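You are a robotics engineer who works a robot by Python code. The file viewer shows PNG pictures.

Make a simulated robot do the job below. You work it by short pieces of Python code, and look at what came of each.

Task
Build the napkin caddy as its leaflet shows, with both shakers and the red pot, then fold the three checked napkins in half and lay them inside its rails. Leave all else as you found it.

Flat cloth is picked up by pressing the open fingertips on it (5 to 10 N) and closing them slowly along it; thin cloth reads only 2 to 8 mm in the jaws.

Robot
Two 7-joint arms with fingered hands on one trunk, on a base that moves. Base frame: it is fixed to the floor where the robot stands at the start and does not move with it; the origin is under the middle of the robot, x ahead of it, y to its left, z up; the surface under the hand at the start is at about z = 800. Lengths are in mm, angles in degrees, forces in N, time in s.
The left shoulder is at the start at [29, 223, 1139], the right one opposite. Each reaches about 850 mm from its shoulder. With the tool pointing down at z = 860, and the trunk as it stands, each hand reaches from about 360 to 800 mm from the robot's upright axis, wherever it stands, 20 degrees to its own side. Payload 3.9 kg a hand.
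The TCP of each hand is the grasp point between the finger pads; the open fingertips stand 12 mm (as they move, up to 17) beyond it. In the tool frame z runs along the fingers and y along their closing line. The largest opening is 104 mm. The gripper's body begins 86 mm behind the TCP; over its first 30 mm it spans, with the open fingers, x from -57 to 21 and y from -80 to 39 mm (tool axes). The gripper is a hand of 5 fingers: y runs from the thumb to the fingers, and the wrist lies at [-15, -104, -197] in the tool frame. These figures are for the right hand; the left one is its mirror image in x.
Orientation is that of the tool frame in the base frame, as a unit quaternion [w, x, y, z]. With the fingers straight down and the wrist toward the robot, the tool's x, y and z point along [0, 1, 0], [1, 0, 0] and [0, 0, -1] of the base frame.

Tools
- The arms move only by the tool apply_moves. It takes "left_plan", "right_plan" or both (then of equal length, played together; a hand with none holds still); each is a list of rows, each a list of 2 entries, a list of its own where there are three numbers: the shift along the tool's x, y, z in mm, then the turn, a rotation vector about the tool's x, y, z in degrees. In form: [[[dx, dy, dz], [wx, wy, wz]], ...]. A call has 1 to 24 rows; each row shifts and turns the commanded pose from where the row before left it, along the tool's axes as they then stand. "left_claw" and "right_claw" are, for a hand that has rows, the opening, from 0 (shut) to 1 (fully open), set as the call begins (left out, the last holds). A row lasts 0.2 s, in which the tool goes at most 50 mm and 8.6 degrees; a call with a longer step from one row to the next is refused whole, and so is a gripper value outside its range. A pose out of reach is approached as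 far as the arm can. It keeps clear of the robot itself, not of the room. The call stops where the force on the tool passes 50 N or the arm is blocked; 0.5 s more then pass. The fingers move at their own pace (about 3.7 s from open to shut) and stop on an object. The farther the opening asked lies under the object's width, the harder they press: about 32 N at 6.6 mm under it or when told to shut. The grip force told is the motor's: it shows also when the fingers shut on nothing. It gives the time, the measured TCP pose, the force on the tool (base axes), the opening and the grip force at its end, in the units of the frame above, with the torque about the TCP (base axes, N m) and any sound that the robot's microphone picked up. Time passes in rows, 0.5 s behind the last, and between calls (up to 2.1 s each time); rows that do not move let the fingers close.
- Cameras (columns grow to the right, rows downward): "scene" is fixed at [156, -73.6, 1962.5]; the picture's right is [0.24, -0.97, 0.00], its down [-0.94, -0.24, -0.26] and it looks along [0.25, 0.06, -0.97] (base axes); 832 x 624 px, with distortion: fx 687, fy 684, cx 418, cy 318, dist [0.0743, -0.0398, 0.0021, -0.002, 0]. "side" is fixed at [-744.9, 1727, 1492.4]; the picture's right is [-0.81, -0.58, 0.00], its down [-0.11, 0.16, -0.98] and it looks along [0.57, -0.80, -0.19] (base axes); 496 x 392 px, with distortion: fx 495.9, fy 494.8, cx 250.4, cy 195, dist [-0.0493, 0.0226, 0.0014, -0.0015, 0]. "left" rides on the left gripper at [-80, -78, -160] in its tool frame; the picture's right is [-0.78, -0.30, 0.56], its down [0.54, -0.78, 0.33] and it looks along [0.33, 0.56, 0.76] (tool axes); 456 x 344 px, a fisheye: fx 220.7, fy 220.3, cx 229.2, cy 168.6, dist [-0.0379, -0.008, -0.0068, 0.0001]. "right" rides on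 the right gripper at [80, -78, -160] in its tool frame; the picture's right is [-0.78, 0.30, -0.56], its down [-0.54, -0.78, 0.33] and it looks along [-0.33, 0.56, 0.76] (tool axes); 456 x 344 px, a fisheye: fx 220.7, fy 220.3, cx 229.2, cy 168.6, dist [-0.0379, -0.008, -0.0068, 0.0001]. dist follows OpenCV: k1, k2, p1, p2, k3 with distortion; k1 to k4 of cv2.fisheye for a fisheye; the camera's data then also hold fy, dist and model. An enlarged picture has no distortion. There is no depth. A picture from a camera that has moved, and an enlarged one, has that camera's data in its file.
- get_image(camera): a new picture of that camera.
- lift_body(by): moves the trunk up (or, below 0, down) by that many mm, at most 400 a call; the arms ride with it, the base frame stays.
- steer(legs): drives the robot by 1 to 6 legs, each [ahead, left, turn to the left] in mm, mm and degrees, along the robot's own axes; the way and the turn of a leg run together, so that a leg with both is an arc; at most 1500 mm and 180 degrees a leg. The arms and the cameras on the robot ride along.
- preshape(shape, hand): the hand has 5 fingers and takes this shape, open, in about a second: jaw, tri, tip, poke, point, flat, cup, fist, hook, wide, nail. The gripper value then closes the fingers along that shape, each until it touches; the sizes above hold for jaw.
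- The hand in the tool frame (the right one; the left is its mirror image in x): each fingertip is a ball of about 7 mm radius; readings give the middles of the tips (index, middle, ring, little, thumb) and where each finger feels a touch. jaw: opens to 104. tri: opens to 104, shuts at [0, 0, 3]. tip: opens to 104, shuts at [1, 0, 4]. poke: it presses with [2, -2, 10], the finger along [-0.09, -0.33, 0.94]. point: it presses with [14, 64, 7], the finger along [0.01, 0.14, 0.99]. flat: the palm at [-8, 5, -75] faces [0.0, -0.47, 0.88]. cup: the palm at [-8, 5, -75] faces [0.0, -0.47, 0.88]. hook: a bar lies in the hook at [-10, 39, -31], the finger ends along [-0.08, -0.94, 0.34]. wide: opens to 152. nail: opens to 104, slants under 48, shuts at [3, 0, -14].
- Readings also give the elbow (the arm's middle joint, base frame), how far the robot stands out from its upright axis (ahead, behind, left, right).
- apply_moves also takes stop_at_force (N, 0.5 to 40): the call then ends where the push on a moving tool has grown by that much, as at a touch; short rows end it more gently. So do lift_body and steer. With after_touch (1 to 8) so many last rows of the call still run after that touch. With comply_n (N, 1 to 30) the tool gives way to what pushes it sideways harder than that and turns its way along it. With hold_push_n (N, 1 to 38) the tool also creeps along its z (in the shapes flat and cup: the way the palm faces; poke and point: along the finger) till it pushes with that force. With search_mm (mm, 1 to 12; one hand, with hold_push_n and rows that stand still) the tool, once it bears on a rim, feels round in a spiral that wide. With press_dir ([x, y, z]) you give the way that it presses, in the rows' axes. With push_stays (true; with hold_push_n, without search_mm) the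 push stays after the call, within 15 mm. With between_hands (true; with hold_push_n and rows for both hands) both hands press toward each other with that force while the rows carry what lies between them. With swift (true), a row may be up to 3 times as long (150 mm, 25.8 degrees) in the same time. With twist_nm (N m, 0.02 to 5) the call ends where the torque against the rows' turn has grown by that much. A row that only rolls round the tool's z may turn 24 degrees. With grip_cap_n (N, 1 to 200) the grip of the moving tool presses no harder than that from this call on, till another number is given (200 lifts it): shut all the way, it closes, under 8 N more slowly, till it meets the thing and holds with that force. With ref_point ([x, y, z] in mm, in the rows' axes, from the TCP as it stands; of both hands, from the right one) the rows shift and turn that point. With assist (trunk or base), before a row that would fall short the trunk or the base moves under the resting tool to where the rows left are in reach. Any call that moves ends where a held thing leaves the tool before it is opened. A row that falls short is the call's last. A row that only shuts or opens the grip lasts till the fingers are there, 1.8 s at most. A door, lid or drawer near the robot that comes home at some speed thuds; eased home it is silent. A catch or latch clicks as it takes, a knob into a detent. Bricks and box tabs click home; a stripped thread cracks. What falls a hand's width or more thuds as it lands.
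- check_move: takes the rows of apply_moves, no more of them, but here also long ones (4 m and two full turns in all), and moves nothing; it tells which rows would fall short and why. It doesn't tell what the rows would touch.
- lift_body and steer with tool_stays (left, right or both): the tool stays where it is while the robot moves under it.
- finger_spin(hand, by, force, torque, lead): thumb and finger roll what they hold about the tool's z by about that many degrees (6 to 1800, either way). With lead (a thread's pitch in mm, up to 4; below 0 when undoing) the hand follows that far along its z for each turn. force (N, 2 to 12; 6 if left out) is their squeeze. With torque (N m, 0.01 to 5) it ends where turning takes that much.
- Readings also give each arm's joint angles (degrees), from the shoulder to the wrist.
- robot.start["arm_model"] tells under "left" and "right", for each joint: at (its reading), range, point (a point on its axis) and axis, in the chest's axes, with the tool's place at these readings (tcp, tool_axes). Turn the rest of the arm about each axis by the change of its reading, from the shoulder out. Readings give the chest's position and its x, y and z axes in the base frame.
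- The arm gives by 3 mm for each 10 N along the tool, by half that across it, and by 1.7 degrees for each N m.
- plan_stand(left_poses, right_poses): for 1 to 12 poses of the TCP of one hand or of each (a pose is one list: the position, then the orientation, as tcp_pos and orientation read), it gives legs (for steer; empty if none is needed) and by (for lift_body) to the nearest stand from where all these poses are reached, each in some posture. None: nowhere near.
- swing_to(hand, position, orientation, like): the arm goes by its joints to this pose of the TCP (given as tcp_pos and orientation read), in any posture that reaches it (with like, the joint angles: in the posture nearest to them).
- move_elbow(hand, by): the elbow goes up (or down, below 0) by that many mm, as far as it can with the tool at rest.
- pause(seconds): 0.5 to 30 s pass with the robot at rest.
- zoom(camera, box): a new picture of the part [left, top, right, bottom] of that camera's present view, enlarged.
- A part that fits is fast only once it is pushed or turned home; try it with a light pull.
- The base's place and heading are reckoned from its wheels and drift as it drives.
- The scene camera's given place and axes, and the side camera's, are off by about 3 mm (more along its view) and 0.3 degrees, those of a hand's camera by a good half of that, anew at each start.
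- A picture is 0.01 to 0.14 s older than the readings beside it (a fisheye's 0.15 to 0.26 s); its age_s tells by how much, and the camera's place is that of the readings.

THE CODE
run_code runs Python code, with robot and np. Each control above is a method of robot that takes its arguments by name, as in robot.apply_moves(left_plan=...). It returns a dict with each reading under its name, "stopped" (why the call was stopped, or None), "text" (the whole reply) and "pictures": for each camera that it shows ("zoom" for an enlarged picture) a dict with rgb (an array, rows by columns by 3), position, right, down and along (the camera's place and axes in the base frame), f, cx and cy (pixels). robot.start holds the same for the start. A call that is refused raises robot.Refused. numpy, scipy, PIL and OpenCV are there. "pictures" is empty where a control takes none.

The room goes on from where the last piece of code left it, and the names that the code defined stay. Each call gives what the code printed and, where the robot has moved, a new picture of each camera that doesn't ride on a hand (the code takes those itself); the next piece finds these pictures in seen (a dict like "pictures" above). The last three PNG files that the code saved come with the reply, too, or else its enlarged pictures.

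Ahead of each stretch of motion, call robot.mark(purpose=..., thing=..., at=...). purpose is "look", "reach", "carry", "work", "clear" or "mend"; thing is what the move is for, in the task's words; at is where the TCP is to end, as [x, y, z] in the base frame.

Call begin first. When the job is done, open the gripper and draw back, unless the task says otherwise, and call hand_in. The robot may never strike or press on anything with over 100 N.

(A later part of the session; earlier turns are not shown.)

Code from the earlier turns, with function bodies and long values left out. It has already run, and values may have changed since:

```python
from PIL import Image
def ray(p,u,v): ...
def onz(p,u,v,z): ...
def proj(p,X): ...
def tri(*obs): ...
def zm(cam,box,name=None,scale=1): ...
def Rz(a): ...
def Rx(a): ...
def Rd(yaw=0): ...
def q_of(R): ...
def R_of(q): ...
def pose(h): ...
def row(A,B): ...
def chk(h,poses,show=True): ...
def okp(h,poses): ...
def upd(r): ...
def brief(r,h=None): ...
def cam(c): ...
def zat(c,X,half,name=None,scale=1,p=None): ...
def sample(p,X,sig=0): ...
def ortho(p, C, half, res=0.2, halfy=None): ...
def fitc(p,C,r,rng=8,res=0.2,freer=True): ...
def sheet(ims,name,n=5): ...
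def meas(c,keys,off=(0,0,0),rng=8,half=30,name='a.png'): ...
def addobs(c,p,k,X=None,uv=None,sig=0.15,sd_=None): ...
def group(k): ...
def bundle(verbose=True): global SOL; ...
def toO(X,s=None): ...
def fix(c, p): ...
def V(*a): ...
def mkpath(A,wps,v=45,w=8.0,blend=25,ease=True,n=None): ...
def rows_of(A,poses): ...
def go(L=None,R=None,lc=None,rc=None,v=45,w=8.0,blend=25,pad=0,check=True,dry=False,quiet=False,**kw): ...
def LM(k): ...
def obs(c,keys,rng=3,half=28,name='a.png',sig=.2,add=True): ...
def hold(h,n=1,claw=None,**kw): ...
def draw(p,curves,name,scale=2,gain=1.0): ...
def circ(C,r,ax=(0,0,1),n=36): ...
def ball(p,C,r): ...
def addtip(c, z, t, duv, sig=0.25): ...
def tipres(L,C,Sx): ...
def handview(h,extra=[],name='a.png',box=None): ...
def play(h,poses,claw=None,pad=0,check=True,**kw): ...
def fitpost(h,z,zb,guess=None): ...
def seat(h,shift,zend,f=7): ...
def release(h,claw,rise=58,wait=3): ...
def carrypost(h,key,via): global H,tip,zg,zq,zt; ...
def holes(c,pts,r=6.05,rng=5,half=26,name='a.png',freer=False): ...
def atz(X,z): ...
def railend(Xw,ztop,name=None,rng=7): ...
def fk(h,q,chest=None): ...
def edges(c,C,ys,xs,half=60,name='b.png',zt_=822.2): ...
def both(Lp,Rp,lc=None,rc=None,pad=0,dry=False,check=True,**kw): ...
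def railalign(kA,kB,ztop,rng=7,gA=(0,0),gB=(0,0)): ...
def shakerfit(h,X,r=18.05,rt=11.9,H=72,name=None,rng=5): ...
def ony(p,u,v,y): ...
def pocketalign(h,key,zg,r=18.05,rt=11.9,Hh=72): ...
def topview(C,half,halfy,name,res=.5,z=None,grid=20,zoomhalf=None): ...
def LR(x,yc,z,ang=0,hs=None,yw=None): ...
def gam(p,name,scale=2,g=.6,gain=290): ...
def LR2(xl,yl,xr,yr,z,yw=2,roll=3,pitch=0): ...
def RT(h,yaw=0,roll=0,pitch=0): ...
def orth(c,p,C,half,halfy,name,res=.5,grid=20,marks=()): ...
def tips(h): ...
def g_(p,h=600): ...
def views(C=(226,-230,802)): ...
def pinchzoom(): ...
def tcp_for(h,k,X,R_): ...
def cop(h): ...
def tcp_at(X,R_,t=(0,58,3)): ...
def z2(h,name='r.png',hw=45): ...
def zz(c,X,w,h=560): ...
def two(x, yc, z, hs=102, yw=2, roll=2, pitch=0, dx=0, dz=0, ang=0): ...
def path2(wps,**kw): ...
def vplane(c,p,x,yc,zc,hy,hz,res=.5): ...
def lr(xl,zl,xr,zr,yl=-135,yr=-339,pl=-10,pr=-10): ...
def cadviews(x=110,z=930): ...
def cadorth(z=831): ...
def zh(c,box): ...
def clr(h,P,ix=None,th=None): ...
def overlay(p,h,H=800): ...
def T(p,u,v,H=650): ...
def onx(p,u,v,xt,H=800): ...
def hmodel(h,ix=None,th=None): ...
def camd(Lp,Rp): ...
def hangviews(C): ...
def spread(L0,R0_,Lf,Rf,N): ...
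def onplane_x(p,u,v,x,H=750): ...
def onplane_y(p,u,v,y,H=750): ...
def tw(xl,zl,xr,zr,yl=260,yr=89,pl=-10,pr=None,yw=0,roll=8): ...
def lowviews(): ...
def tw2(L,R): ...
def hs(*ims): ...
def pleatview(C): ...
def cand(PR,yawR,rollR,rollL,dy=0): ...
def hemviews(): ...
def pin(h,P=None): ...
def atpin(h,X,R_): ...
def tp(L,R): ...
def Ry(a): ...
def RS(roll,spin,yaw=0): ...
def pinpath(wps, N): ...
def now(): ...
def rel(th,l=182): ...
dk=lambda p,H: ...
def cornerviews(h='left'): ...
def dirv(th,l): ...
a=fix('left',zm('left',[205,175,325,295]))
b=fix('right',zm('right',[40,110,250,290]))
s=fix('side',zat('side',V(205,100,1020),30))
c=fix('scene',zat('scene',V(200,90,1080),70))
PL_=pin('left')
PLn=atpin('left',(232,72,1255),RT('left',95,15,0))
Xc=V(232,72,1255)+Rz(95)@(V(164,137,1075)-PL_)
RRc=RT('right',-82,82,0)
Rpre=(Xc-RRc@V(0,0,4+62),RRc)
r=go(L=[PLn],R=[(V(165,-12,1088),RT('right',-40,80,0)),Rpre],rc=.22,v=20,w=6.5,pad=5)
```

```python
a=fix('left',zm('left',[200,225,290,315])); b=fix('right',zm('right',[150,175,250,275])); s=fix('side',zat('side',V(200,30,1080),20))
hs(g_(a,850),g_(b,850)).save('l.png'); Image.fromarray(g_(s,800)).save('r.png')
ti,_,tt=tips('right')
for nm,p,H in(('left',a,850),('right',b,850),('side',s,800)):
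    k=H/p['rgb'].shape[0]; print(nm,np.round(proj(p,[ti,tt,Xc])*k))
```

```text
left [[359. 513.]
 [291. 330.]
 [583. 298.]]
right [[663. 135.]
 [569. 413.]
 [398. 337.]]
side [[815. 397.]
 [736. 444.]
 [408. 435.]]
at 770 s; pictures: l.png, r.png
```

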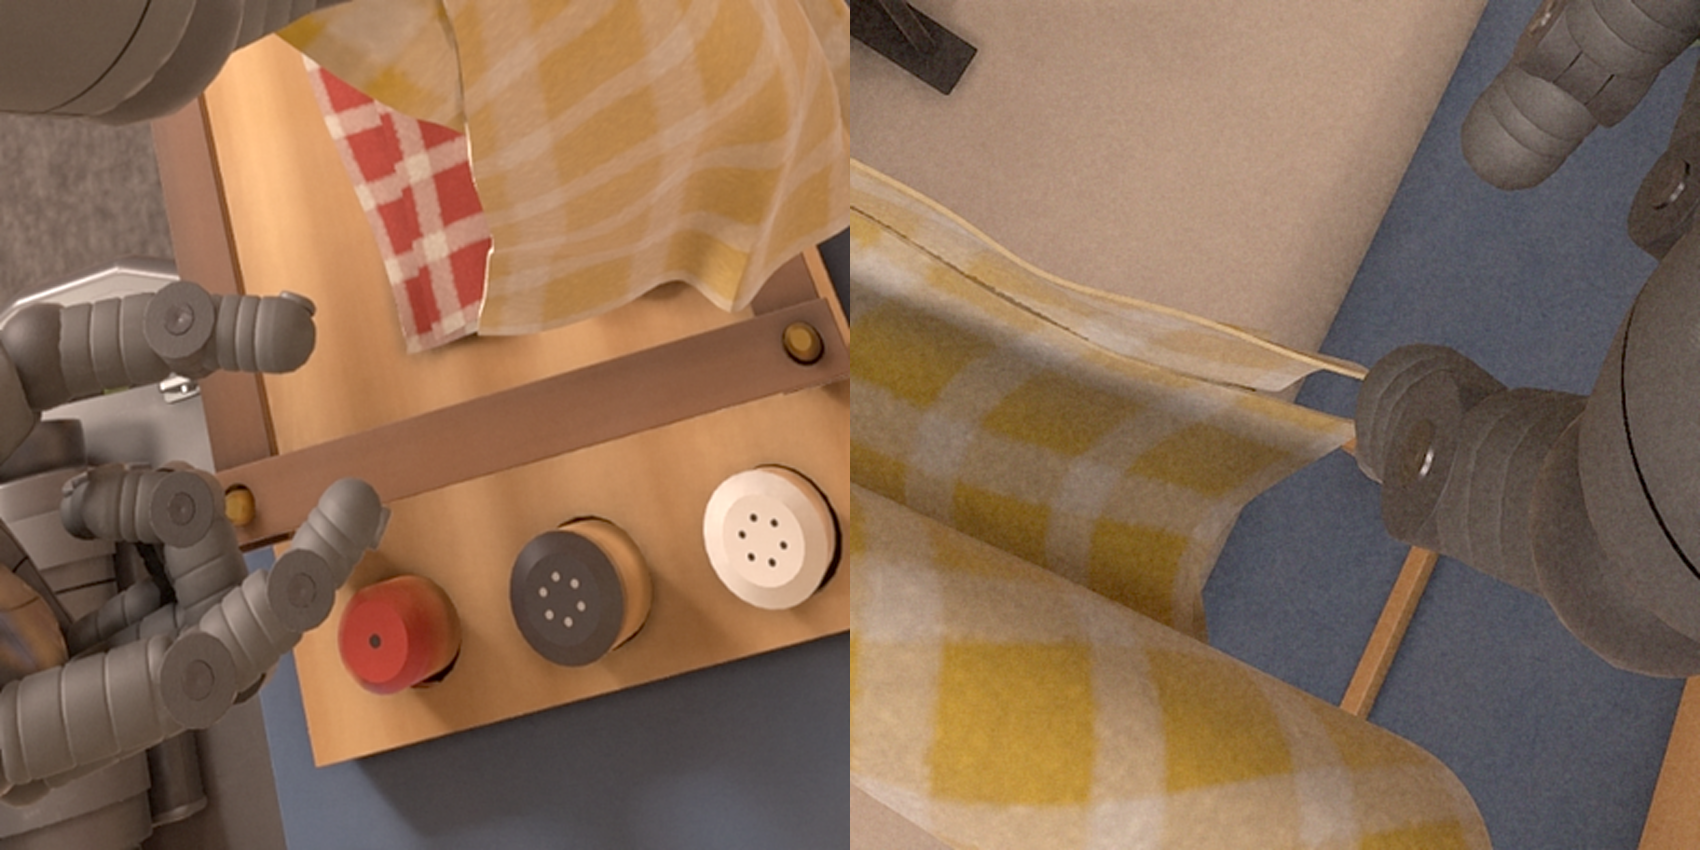

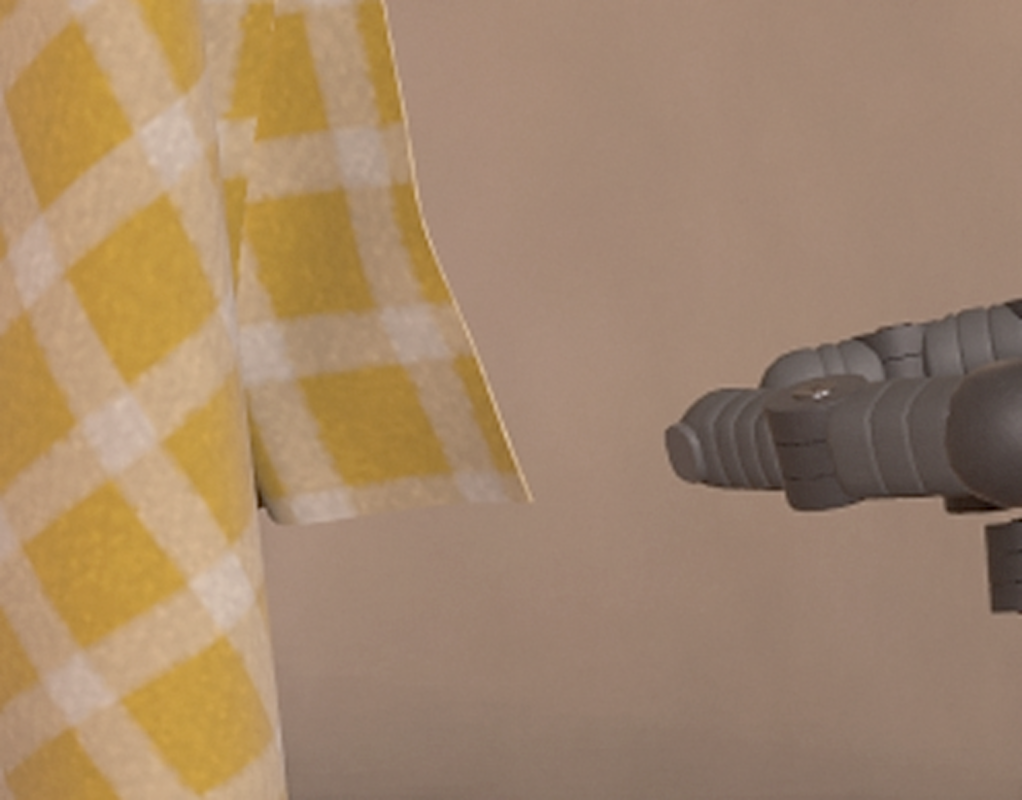

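```python
C0,e=tri(T(a,479,334,850),T(s,533,502,800));print('corner',C0,e)
print('hem',tri(T(a,640,298,850),T(s,320,521,800)))
print('edge',tri(T(a,492,240,850),T(s,422,220,800)))
o,d=ray(*T(s,395,405,800))
for y in (45,40,35,30):
    X=o+d*(y-o[1])/d[1]; print(np.round(X,1),'L',np.round(proj(a,X)[0]*850/456),'R',np.round(proj(b,X)[0]*850/456))
Lc=pose('left');Rc=pose('right')
for dl,yw in[(V(-30,-8,0),-82),(V(-15,-5,0),-78),(V(0,0,0),-78),(V(0,0,0),-72)]:
    RRc=RT('right',yw,82,0);X=V(218,38,1081)+dl
    print(dl,yw,robot.check_move(left_plan=rows_of(Lc,[(Lc[0]+dl,Lc[1])]),right_plan=rows_of(Rc,[(X-RRc@V(0,0,4),RRc)]))['text'][:200].replace('\n',' '))
```

```text
corner [ 194.4   34.2 1069.2] [1.4, 1.4]
hem (array([ 232.2,   33.3, 1061. ]), [2.9, 2.9])
edge (array([ 211. ,   44.6, 1114.7]), [0.2, 0.2])
[ 215.4   45.  1084.2] L [542. 246.] R [335. 386.]
[ 218.2   40.  1082.9] L [563. 266.] R [349. 357.]
[ 221.1   35.  1081.7] L [584. 287.] R [363. 329.]
[ 223.9   30.  1080.5] L [605. 308.] R [376. 303.]
[-30.  -8.   0.] -82 every row is in reach left fingertips at the last pose, as now bent (base frame): [[201.0, 71.0, 1254.0], [176.0, 59.0, 1313.0], [159.0, 56.0, 1316.0], [147.0, 53.0, 1317.0], [201.0, 56.0, 1256.0]] ri
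[-15.  -5.   0.] -78 every row is in reach left fingertips at the last pose, as now bent (base frame): [[216.0, 74.0, 1254.0], [191.0, 63.0, 1314.0], [174.0, 59.0, 1316.0], [161.0, 56.0, 1317.0], [216.0, 60.0, 1256.0]] ri
[0. 0. 0.] -78 every row is in reach left fingertips at the last pose, as now bent (base frame): [[231.0, 79.0, 1254.0], [206.0, 68.0, 1314.0], [189.0, 64.0, 1316.0], [176.0, 61.0, 1317.0], [231.0, 65.0, 1256.0]] ri
[0. 0. 0.] -72 every row is in reach left fingertips at the last pose, as now bent (base frame): [[231.0, 79.0, 1254.0], [206.0, 68.0, 1314.0], [189.0, 64.0, 1316.0], [176.0, 61.0, 1317.0], [231.0, 65.0, 1256.0]] ri
at 770 s; pictures: scene, side
```

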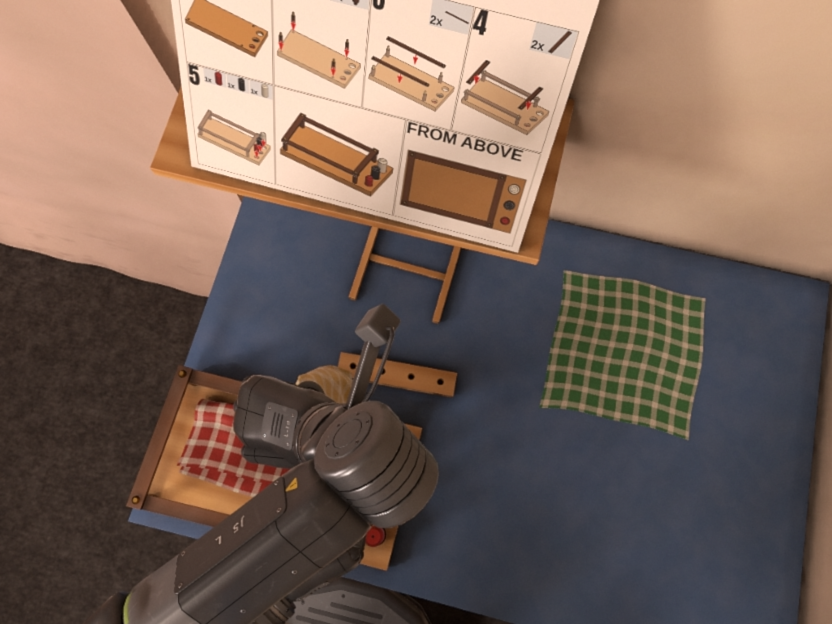

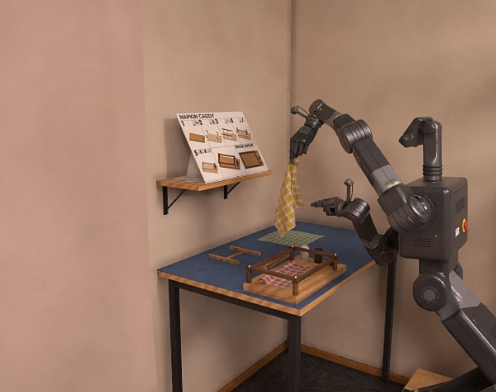

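```python
dl=V(-26,-6,0); RRc=RT('right',-81,82,0); X=V(219,37.3,1082.5)+dl
r=go(L=[(Lc[0]+dl,Lc[1])],R=[(X-RRc@V(0,0,4+22),RRc),(X-RRc@V(0,0,4),RRc)],v=6,blend=8,pad=5)
a,s,b,c=cornerviews('right')
```

```text
left pos [203.8, 65.7, 1258.6] F [0.6, -0.3, -0.2] T [0.05, 0.1, 0.06] open 0.0 grip 8.1 q [147.2, -9.6, -129.1, 49.7, 119.9, -115.2, 132.2] elbow [-73.0, 154.0, 1385.0]
right pos [188.8, 30.7, 1083.1] F [-0.7, -0.7, -0.6] T [0.01, -0.06, 0.14] open 22.3 grip 0.1 q [48.8, -11.2, -61.6, 106.0, -57.5, -115.3, 134.8] elbow [-41.0, -140.0, 917.0]
t 772.4 stopped None base [-302.7, 1.6, 0.8] chest [-311.7, -1.3, 1137.8]
  > left joints allow a turn about the tool's z of: [230.0, 0.0]
  > right joints allow a turn about the tool's z of: [10.0, -250.0]
closing line [[433.0, 455.0], [457.0, 385.0], [479.0, 318.0], [500.0, 255.0], [520.0, 196.0]]
at 773 s; pictures: scene, side, l.png, r.png
```

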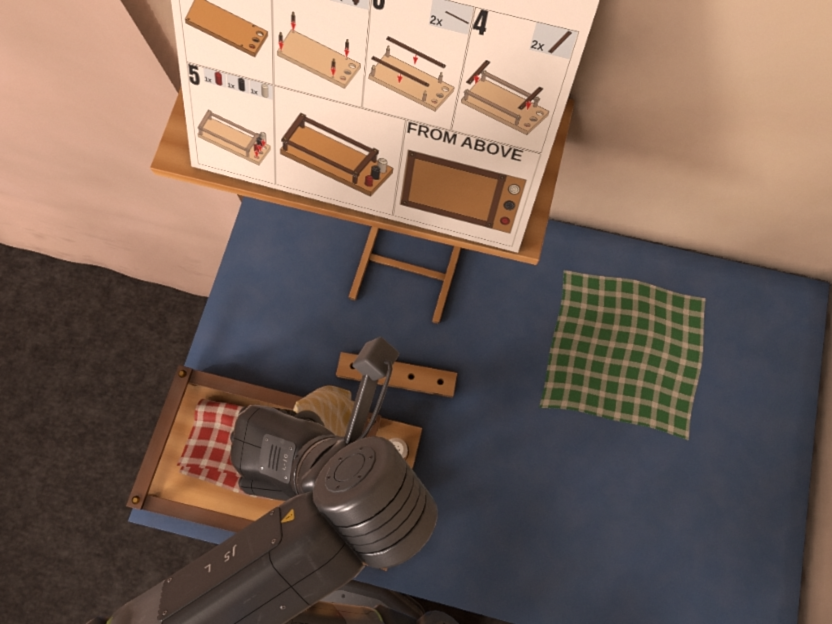

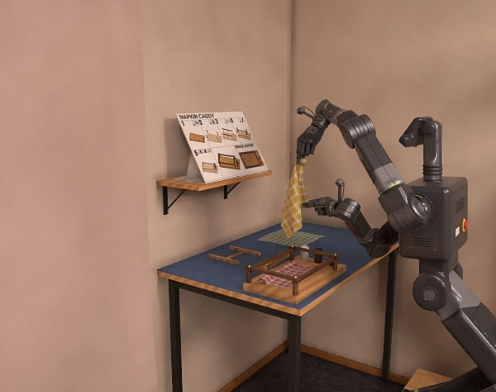

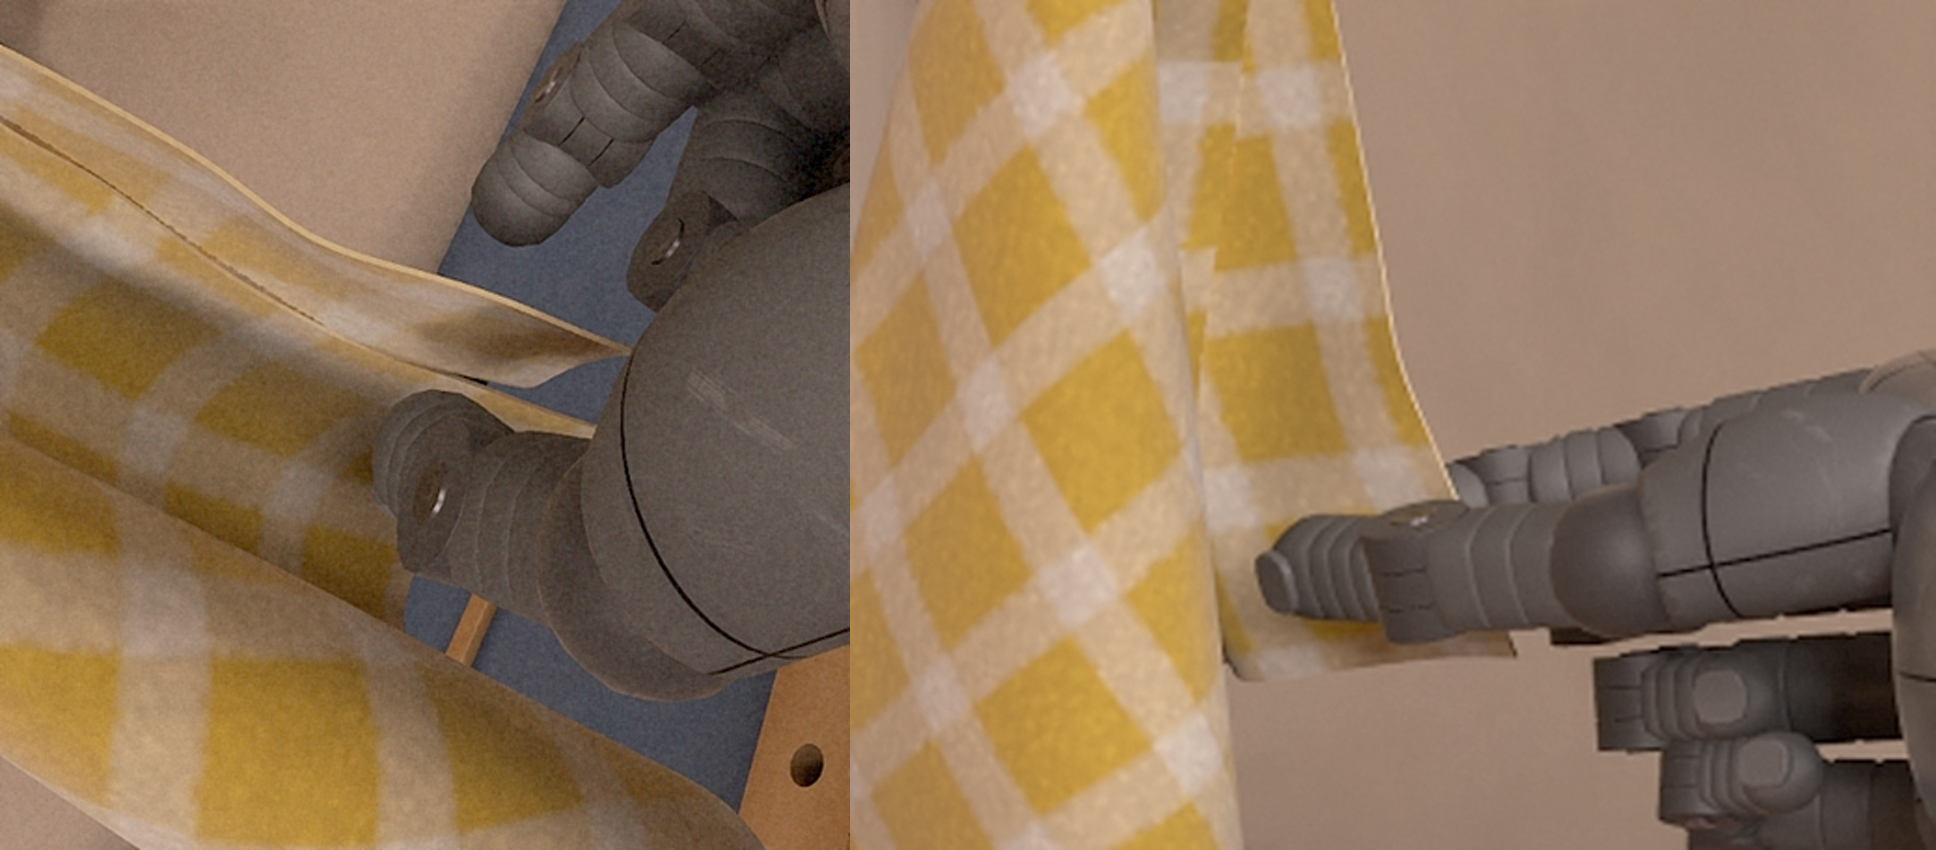

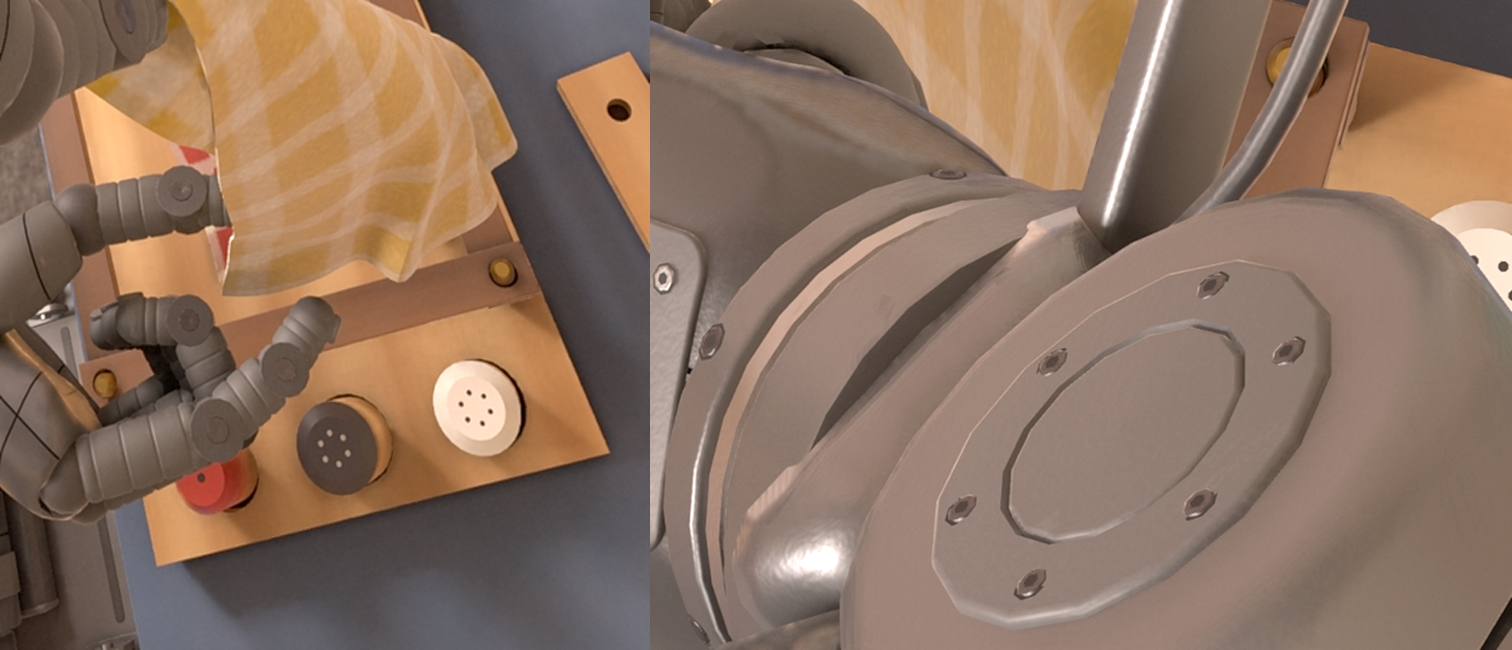

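```python
r=hold('right',5,claw=0,grip_cap_n=8)
a,s,b,c=cornerviews('right')
n0=now(); print(n0[0][0],n0[1][0],np.linalg.norm(n0[0][0]-n0[1][0]))
```

```text
right pos [188.7, 30.7, 1083.1] F [-0.8, -0.9, -0.5] T [0.01, -0.05, 0.18] open 0.0 grip 8.0 q [48.8, -11.2, -61.6, 106.1, -57.5, -115.3, 134.8] elbow [-41.0, -140.0, 917.0]
t 775.3 stopped None base [-302.7, 1.6, 0.8] chest [-311.7, -1.3, 1137.8]
  > right joints allow a turn about the tool's z of: [10.0, -250.0]
[[2.8, 2.7, 3.9], [-9.3, -4.5, -53.7], [-24.1, -7.4, -60.6], [-36.4, -7.9, -66.6], [-0.9, -8.7, 4.3]]
closing line [[463.0, 382.0], [464.0, 359.0], [466.0, 336.0], [468.0, 313.0], [470.0, 291.0]]
[ 205.61   66.23 1254.69] [ 192.37   34.32 1083.48] 174.666549616534
at 775 s; pictures: scene, side, l.png, r.png
```

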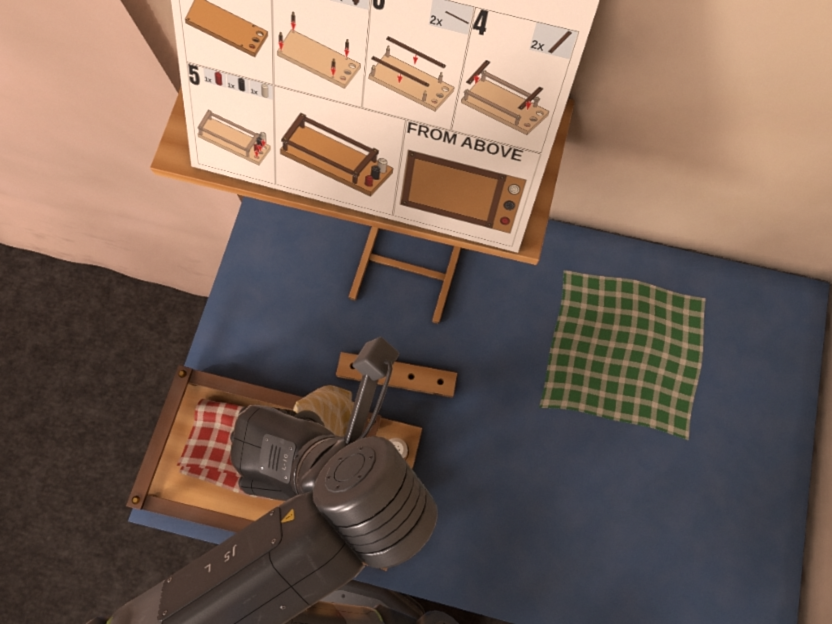

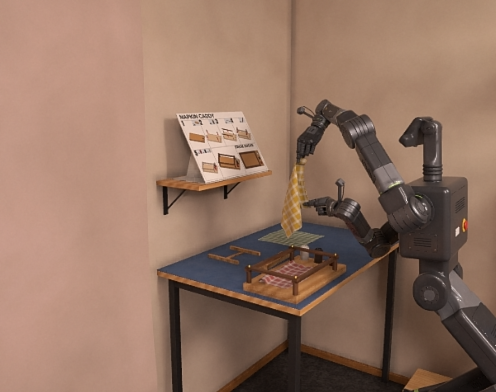

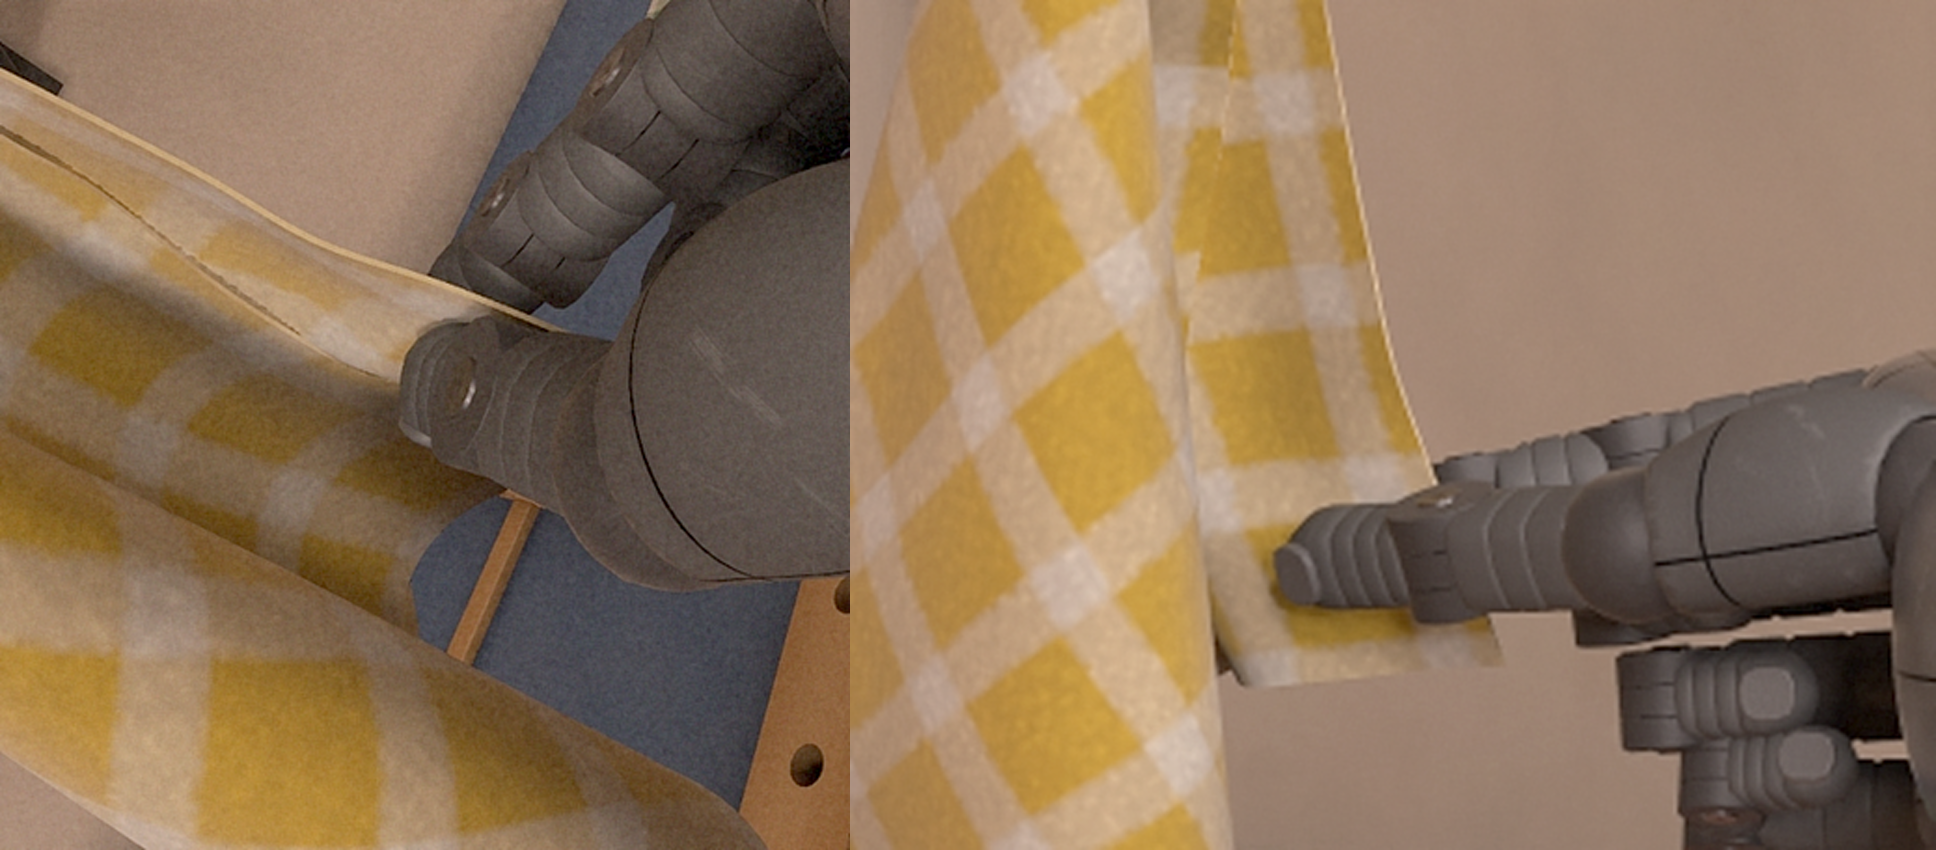

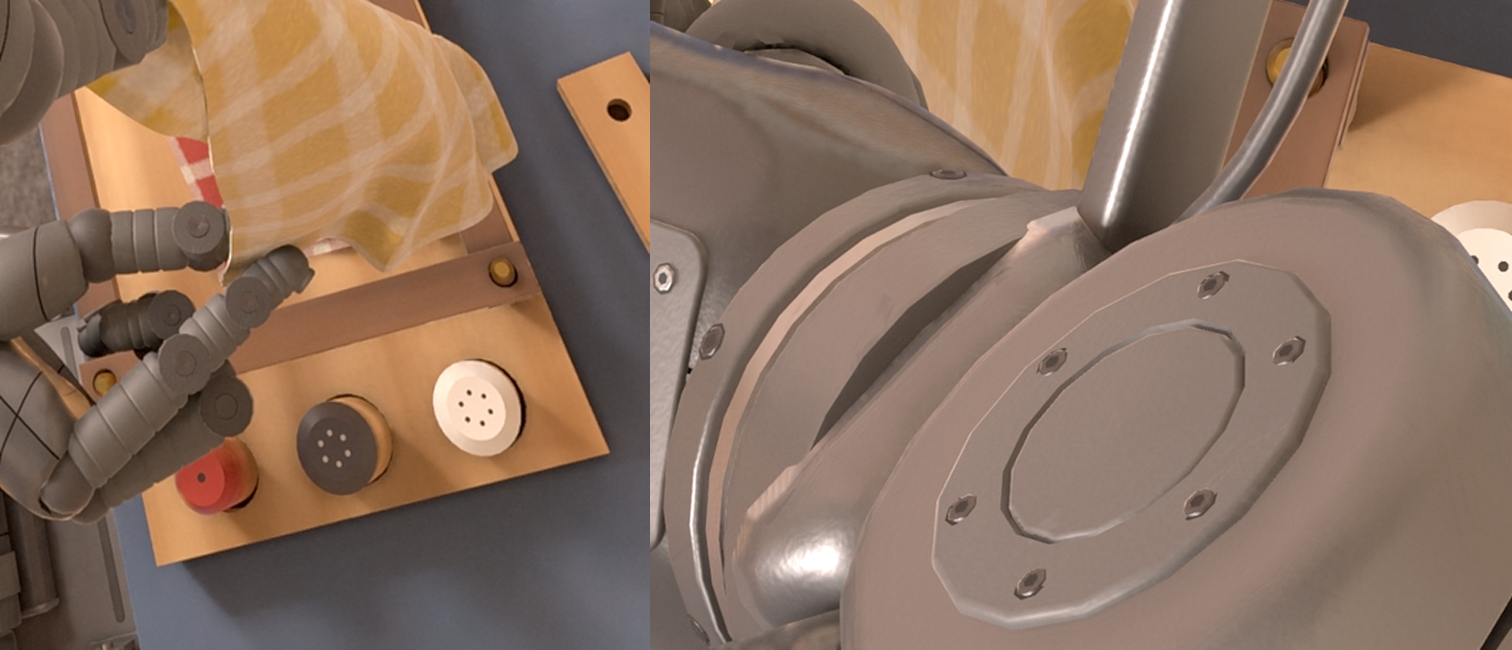

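```python
R1=V(200,15,1140); 
wps=[n0,((R1+dirv(130,180)+V(5,0,0),RT('left',45,14,0)),(R1,RT('right',-38,52,0))),((V(212,279,1140),RT('left',-3,6,0)),(V(212,77,1140),RT('right',3,9,0)))]
A,B=pinpath(wps,21)
def wr(h,P): return P[0]+P[1]@V(15 if h=='left' else -15,-104,-197)
for P,Q in list(zip(A,B))[::2]: print(np.round(P[0]),np.round(Q[0]),round(np.linalg.norm(pin('left',P)-pin('right',Q))),camd(P,Q),round(np.linalg.norm(wr('left',P)-wr('right',Q))),round(np.linalg.norm(Q[0]+Q[1]@V(80,-78,-160)-P[0])))
both(A,B,dry=True)
```

```text
[ 203.   70. 1261.] [ 189.   28. 1087.] 175 334.0 404 185
[ 203.   88. 1269.] [ 191.   18. 1102.] 176 297.0 357 176
[ 203.  107. 1271.] [ 194.   12. 1116.] 177 258.0 315 175
[ 203.  127. 1269.] [ 196.    9. 1128.] 178 219.0 286 181
[ 203.  146. 1263.] [ 199.    9. 1138.] 180 185.0 274 192
[ 204.  165. 1255.] [ 201.   12. 1146.] 182 159.0 275 201
[ 205.  187. 1241.] [ 204.   18. 1150.] 186 137.0 278 208
[ 206.  211. 1222.] [ 207.   28. 1152.] 191 119.0 284 217
[ 208.  236. 1197.] [ 210.   42. 1151.] 195 106.0 291 226
[ 210.  261. 1168.] [ 213.   60. 1148.] 199 98.0 295 236
[ 212.  280. 1144.] [ 215.   76. 1144.] 202 97.0 297 243
CHECK 21 right hand would fall short: row 12, 13, 14, 15, 16, 17, 18, 19, 20, 21 (row 12: the arm would meet the robot's body; short by 4.0 mm and 6.0 degrees; the last pose is in reach with the trunk moved by 50.0 mm; with assist the robot looks for a place from which the rows are in reach)
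left fingertips at the last pose, as now bent (base frame): [[219.0, 278.0, 1139.0], [211.0, 295.0, 1202.0], [210.0, 312.0, 1207.0], [209.0, 324.0, 1210.0], [205.0, 280.0, 1141.0]]
right fingertips at the last pose, as now bent (base frame): [[217.0, 79.0, 1140.0], [211.0, 58.0, 1196.0], [209.0, 42.0, 1201.0], [209.0, 29.0, 1206.0], [206.0, 75.0, 1140.0]]
at 775 s; pictures: scene, side
```

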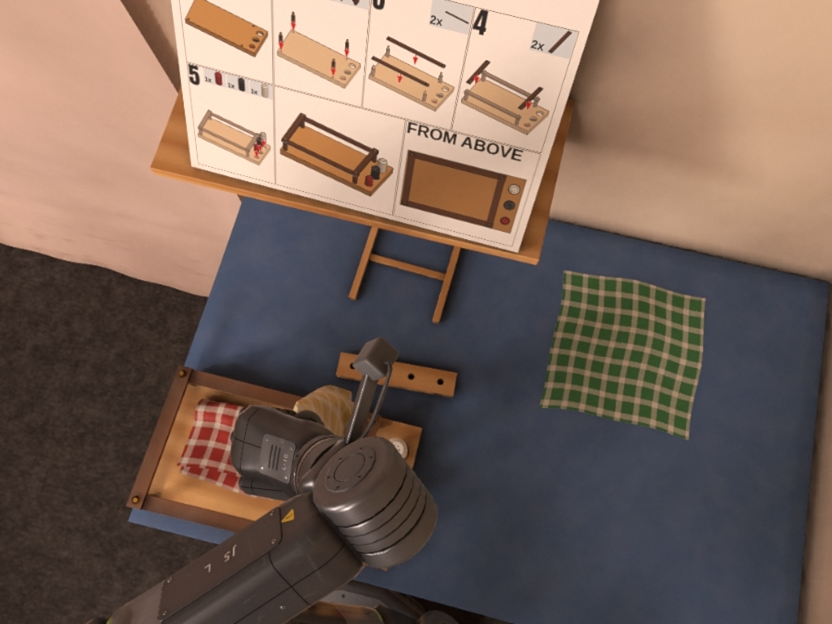

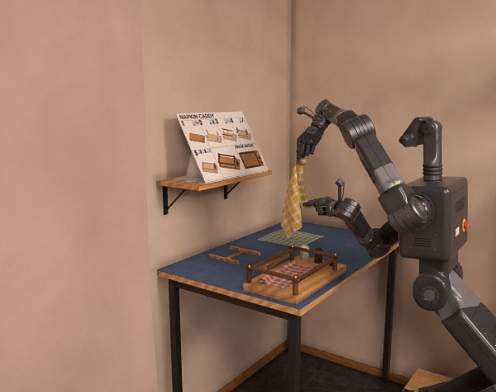

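```python
R1=V(198,5,1118);R2=V(205,25,1148)
wps=[n0,((R1+dirv(146,178)+V(5,0,0),RT('left',45,14,0)),(R1,RT('right',-30,80,0))),((R2+dirv(118,190)+V(3,0,0),RT('left',15,10,0)),(R2,RT('right',0,55,0))),((V(212,279,1140),RT('left',-3,6,0)),(V(212,77,1140),RT('right',3,9,0)))]
A,B=pinpath(wps,23)
for P,Q in list(zip(A,B))[::2]: print(np.round(P[0]),np.round(Q[0]),round(np.linalg.norm(pin('left',P)-pin('right',Q))),camd(P,Q),round(np.linalg.norm(wr('left',P)-wr('right',Q))),round(np.linalg.norm(Q[0]+Q[1]@V(80,-78,-160)-P[0])))
print(max(np.linalg.norm(r_[1]) for r_ in rows_of(pose('right'),B)))
both(A,B,dry=True)
```

```text
[ 203.   67. 1261.] [ 189.   29. 1085.] 175 338.0 408 189
[ 202.   76. 1267.] [ 192.   21. 1095.] 176 318.0 380 194
[ 201.   85. 1271.] [ 194.   14. 1104.] 177 297.0 364 206
[ 201.   96. 1272.] [ 196.    6. 1112.] 177 279.0 365 224
[ 201.  107. 1269.] [ 199.   -1. 1118.] 179 268.0 382 243
[ 203.  131. 1262.] [ 201.   -1. 1127.] 182 246.0 387 253
[ 205.  164. 1252.] [ 205.    9. 1138.] 186 229.0 396 267
[ 207.  194. 1241.] [ 208.   21. 1149.] 190 217.0 407 277
[ 208.  218. 1226.] [ 210.   33. 1156.] 193 184.0 381 269
[ 210.  242. 1201.] [ 212.   46. 1155.] 196 150.0 352 260
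[ 211.  264. 1170.] [ 214.   62. 1150.] 200 119.0 321 250
[ 212.  280. 1144.] [ 215.   76. 1144.] 202 97.0 297 243
6.180634407075117
CHECK 23 every row is in reach
left fingertips at the last pose, as now bent (base frame): [[219.0, 278.0, 1139.0], [211.0, 295.0, 1202.0], [210.0, 312.0, 1207.0], [209.0, 324.0, 1210.0], [205.0, 280.0, 1141.0]]
right fingertips at the last pose, as now bent (base frame): [[217.0, 78.0, 1140.0], [211.0, 58.0, 1196.0], [209.0, 42.0, 1202.0], [209.0, 29.0, 1206.0], [206.0, 75.0, 1140.0]]
at 775 s; pictures: scene, side
```

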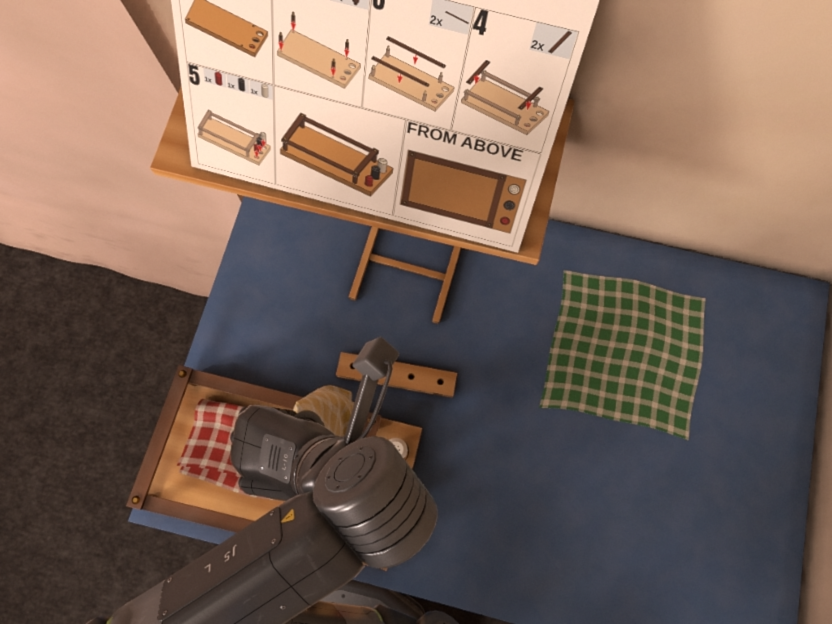

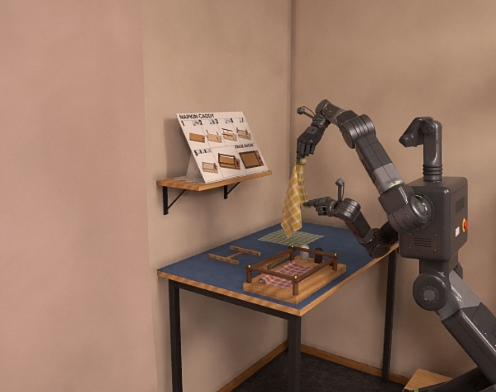

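```python
robot.mark(purpose='carry',thing='yellow checked napkin',at=np.round(B[-1][0]).tolist())
r=both(A,B,pad=1)
def sheetviews(x=210,z=1020):
    s=fix('side',zat('side',V(x,178,z),52)); a=fix('left',zm('left',[190,110,390,310])); b=fix('right',zm('right',[60,100,260,300])); c=fix('scene',zat('scene',V(x,178,z),125))
    hs(g_(s,800),g_(c,700+100)[:, :1000]).save('l.png'); hs(g_(a,800),g_(b,800)).save('r.png'); return s,a,b,c
s,a,b,c=sheetviews()
```

```text
left pos [212.6, 279.3, 1143.4] F [0.5, -4.2, 0.1] T [0.06, 0.09, 0.03] open 0.0 grip 8.5 q [136.7, 57.2, -109.9, 97.9, 96.7, -69.8, 38.6] elbow [-132.0, 489.0, 1261.0]
right pos [214.2, 76.8, 1144.7] F [-0.1, 4.1, -0.2] T [0.03, -0.01, -0.03] open 0.0 grip 7.5 q [105.1, 6.8, -66.5, 83.1, 64.2, -97.0, 71.1] elbow [50.0, -241.0, 1205.0]
t 780.7 stopped None base [-302.7, 1.6, 0.8] chest [-311.0, 0.1, 1137.1]
  > left joints allow a turn about the tool's z of: [110.0, -130.0]
  > right joints allow a turn about the tool's z of: [70.0, -120.0]
[[-1.4, 8.2, 5.6], [9.1, -2.0, -59.6], [24.4, -4.3, -65.6], [37.5, -5.7, -70.1], [1.4, -7.5, 2.9]] [[2.1, 3.8, 4.3], [-8.9, -3.1, -59.1], [-25.4, -4.4, -65.5], [-36.8, -6.8, -71.4], [-1.8, -7.7, 4.4]]
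at 781 s; pictures: scene, side, r.png
```

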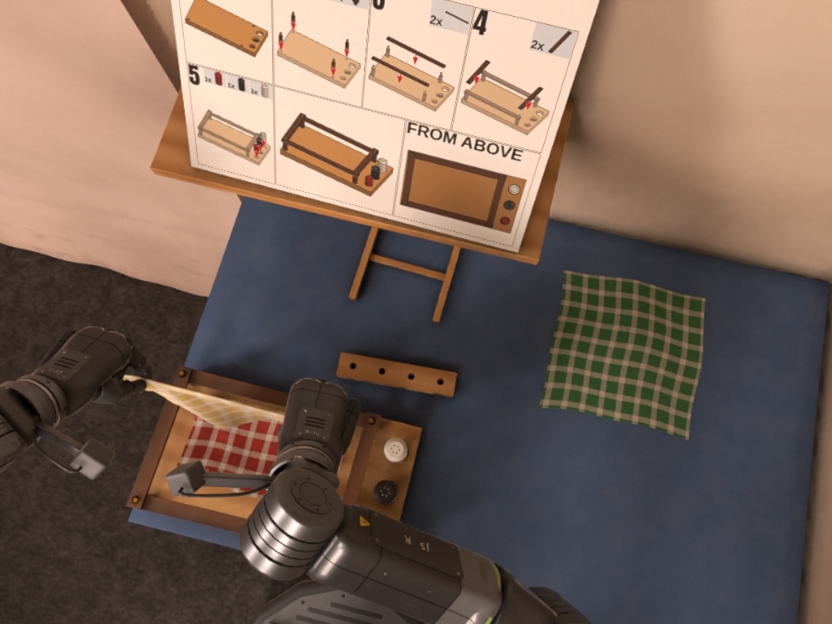

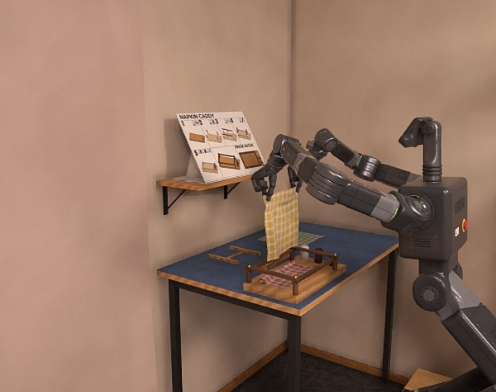

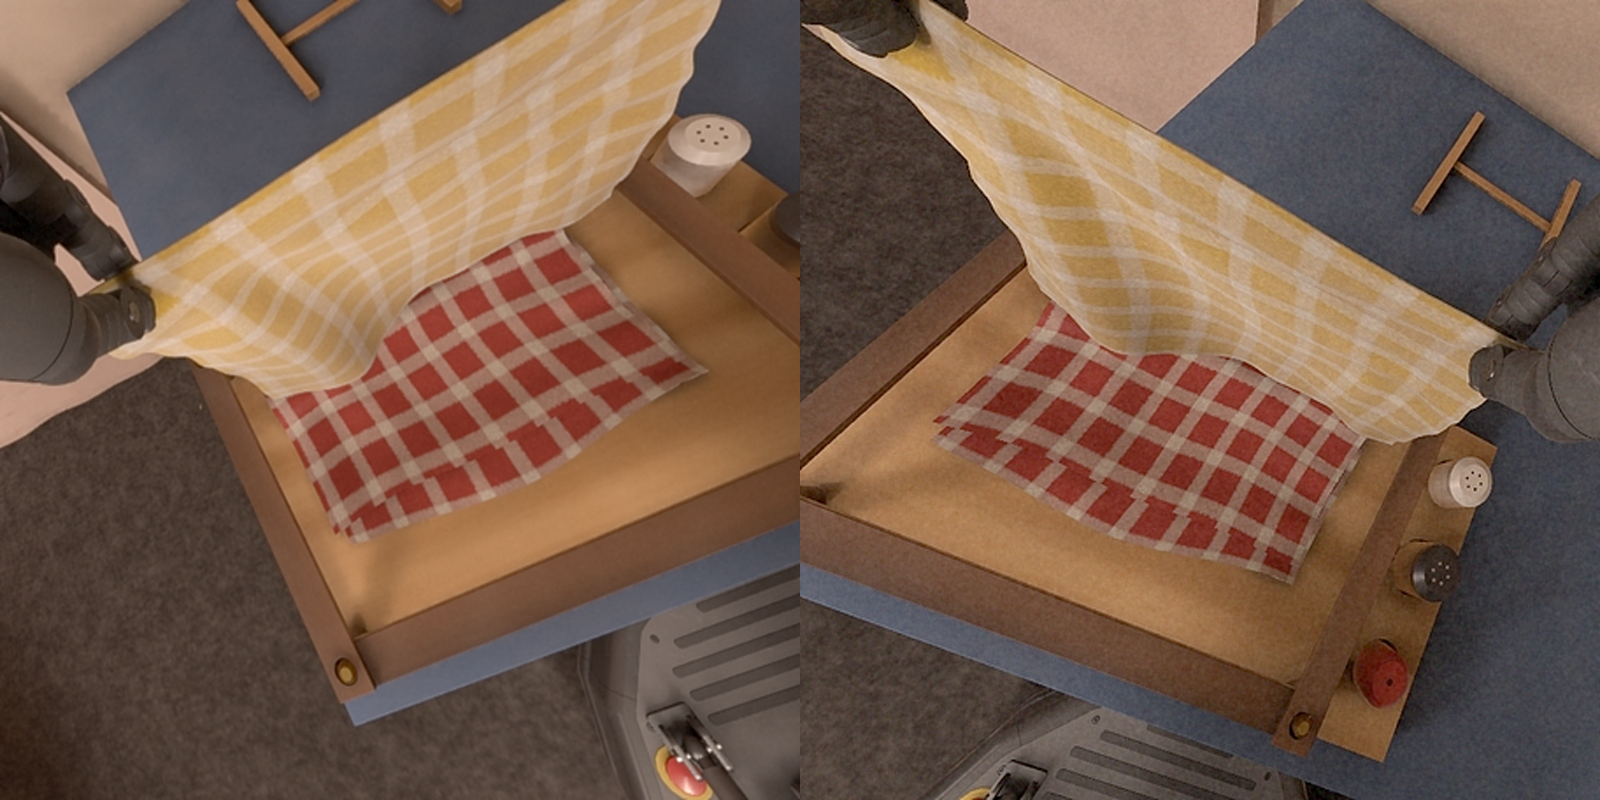

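```python
s=fix('side',zat('side',V(210,178,1010),48)); s2=fix('side',zat('side',V(210,178,900),28))
hs(g_(s,740),g_(s2,740)).save('l.png')
print(pin('left'),pin('right'))
for l,r_ in[((272,397),(230,275)),((330,392),(290,335)),((378,350),(380,355)),((412,297),(470,375)),((610,197),(650,432))]:
    print(tri(T(a,*l,800),T(b,*r_,800)))
```

```text
[ 212.95  278.83 1139.18] [ 212.21   77.51 1140.43]
(array([196.5, 284.7, 950.8]), [1.2, 1.2])
(array([191.9, 257.4, 893.4]), [0.3, 0.3])
(array([211.4, 214.4, 847.4]), [2.3, 2.3])
(array([257.4, 157.8, 721.9]), [1.1, 1.1])
(array([262.9, -20.4, 757.8]), [17.8, 17.8])
at 781 s; pictures: l.png
```

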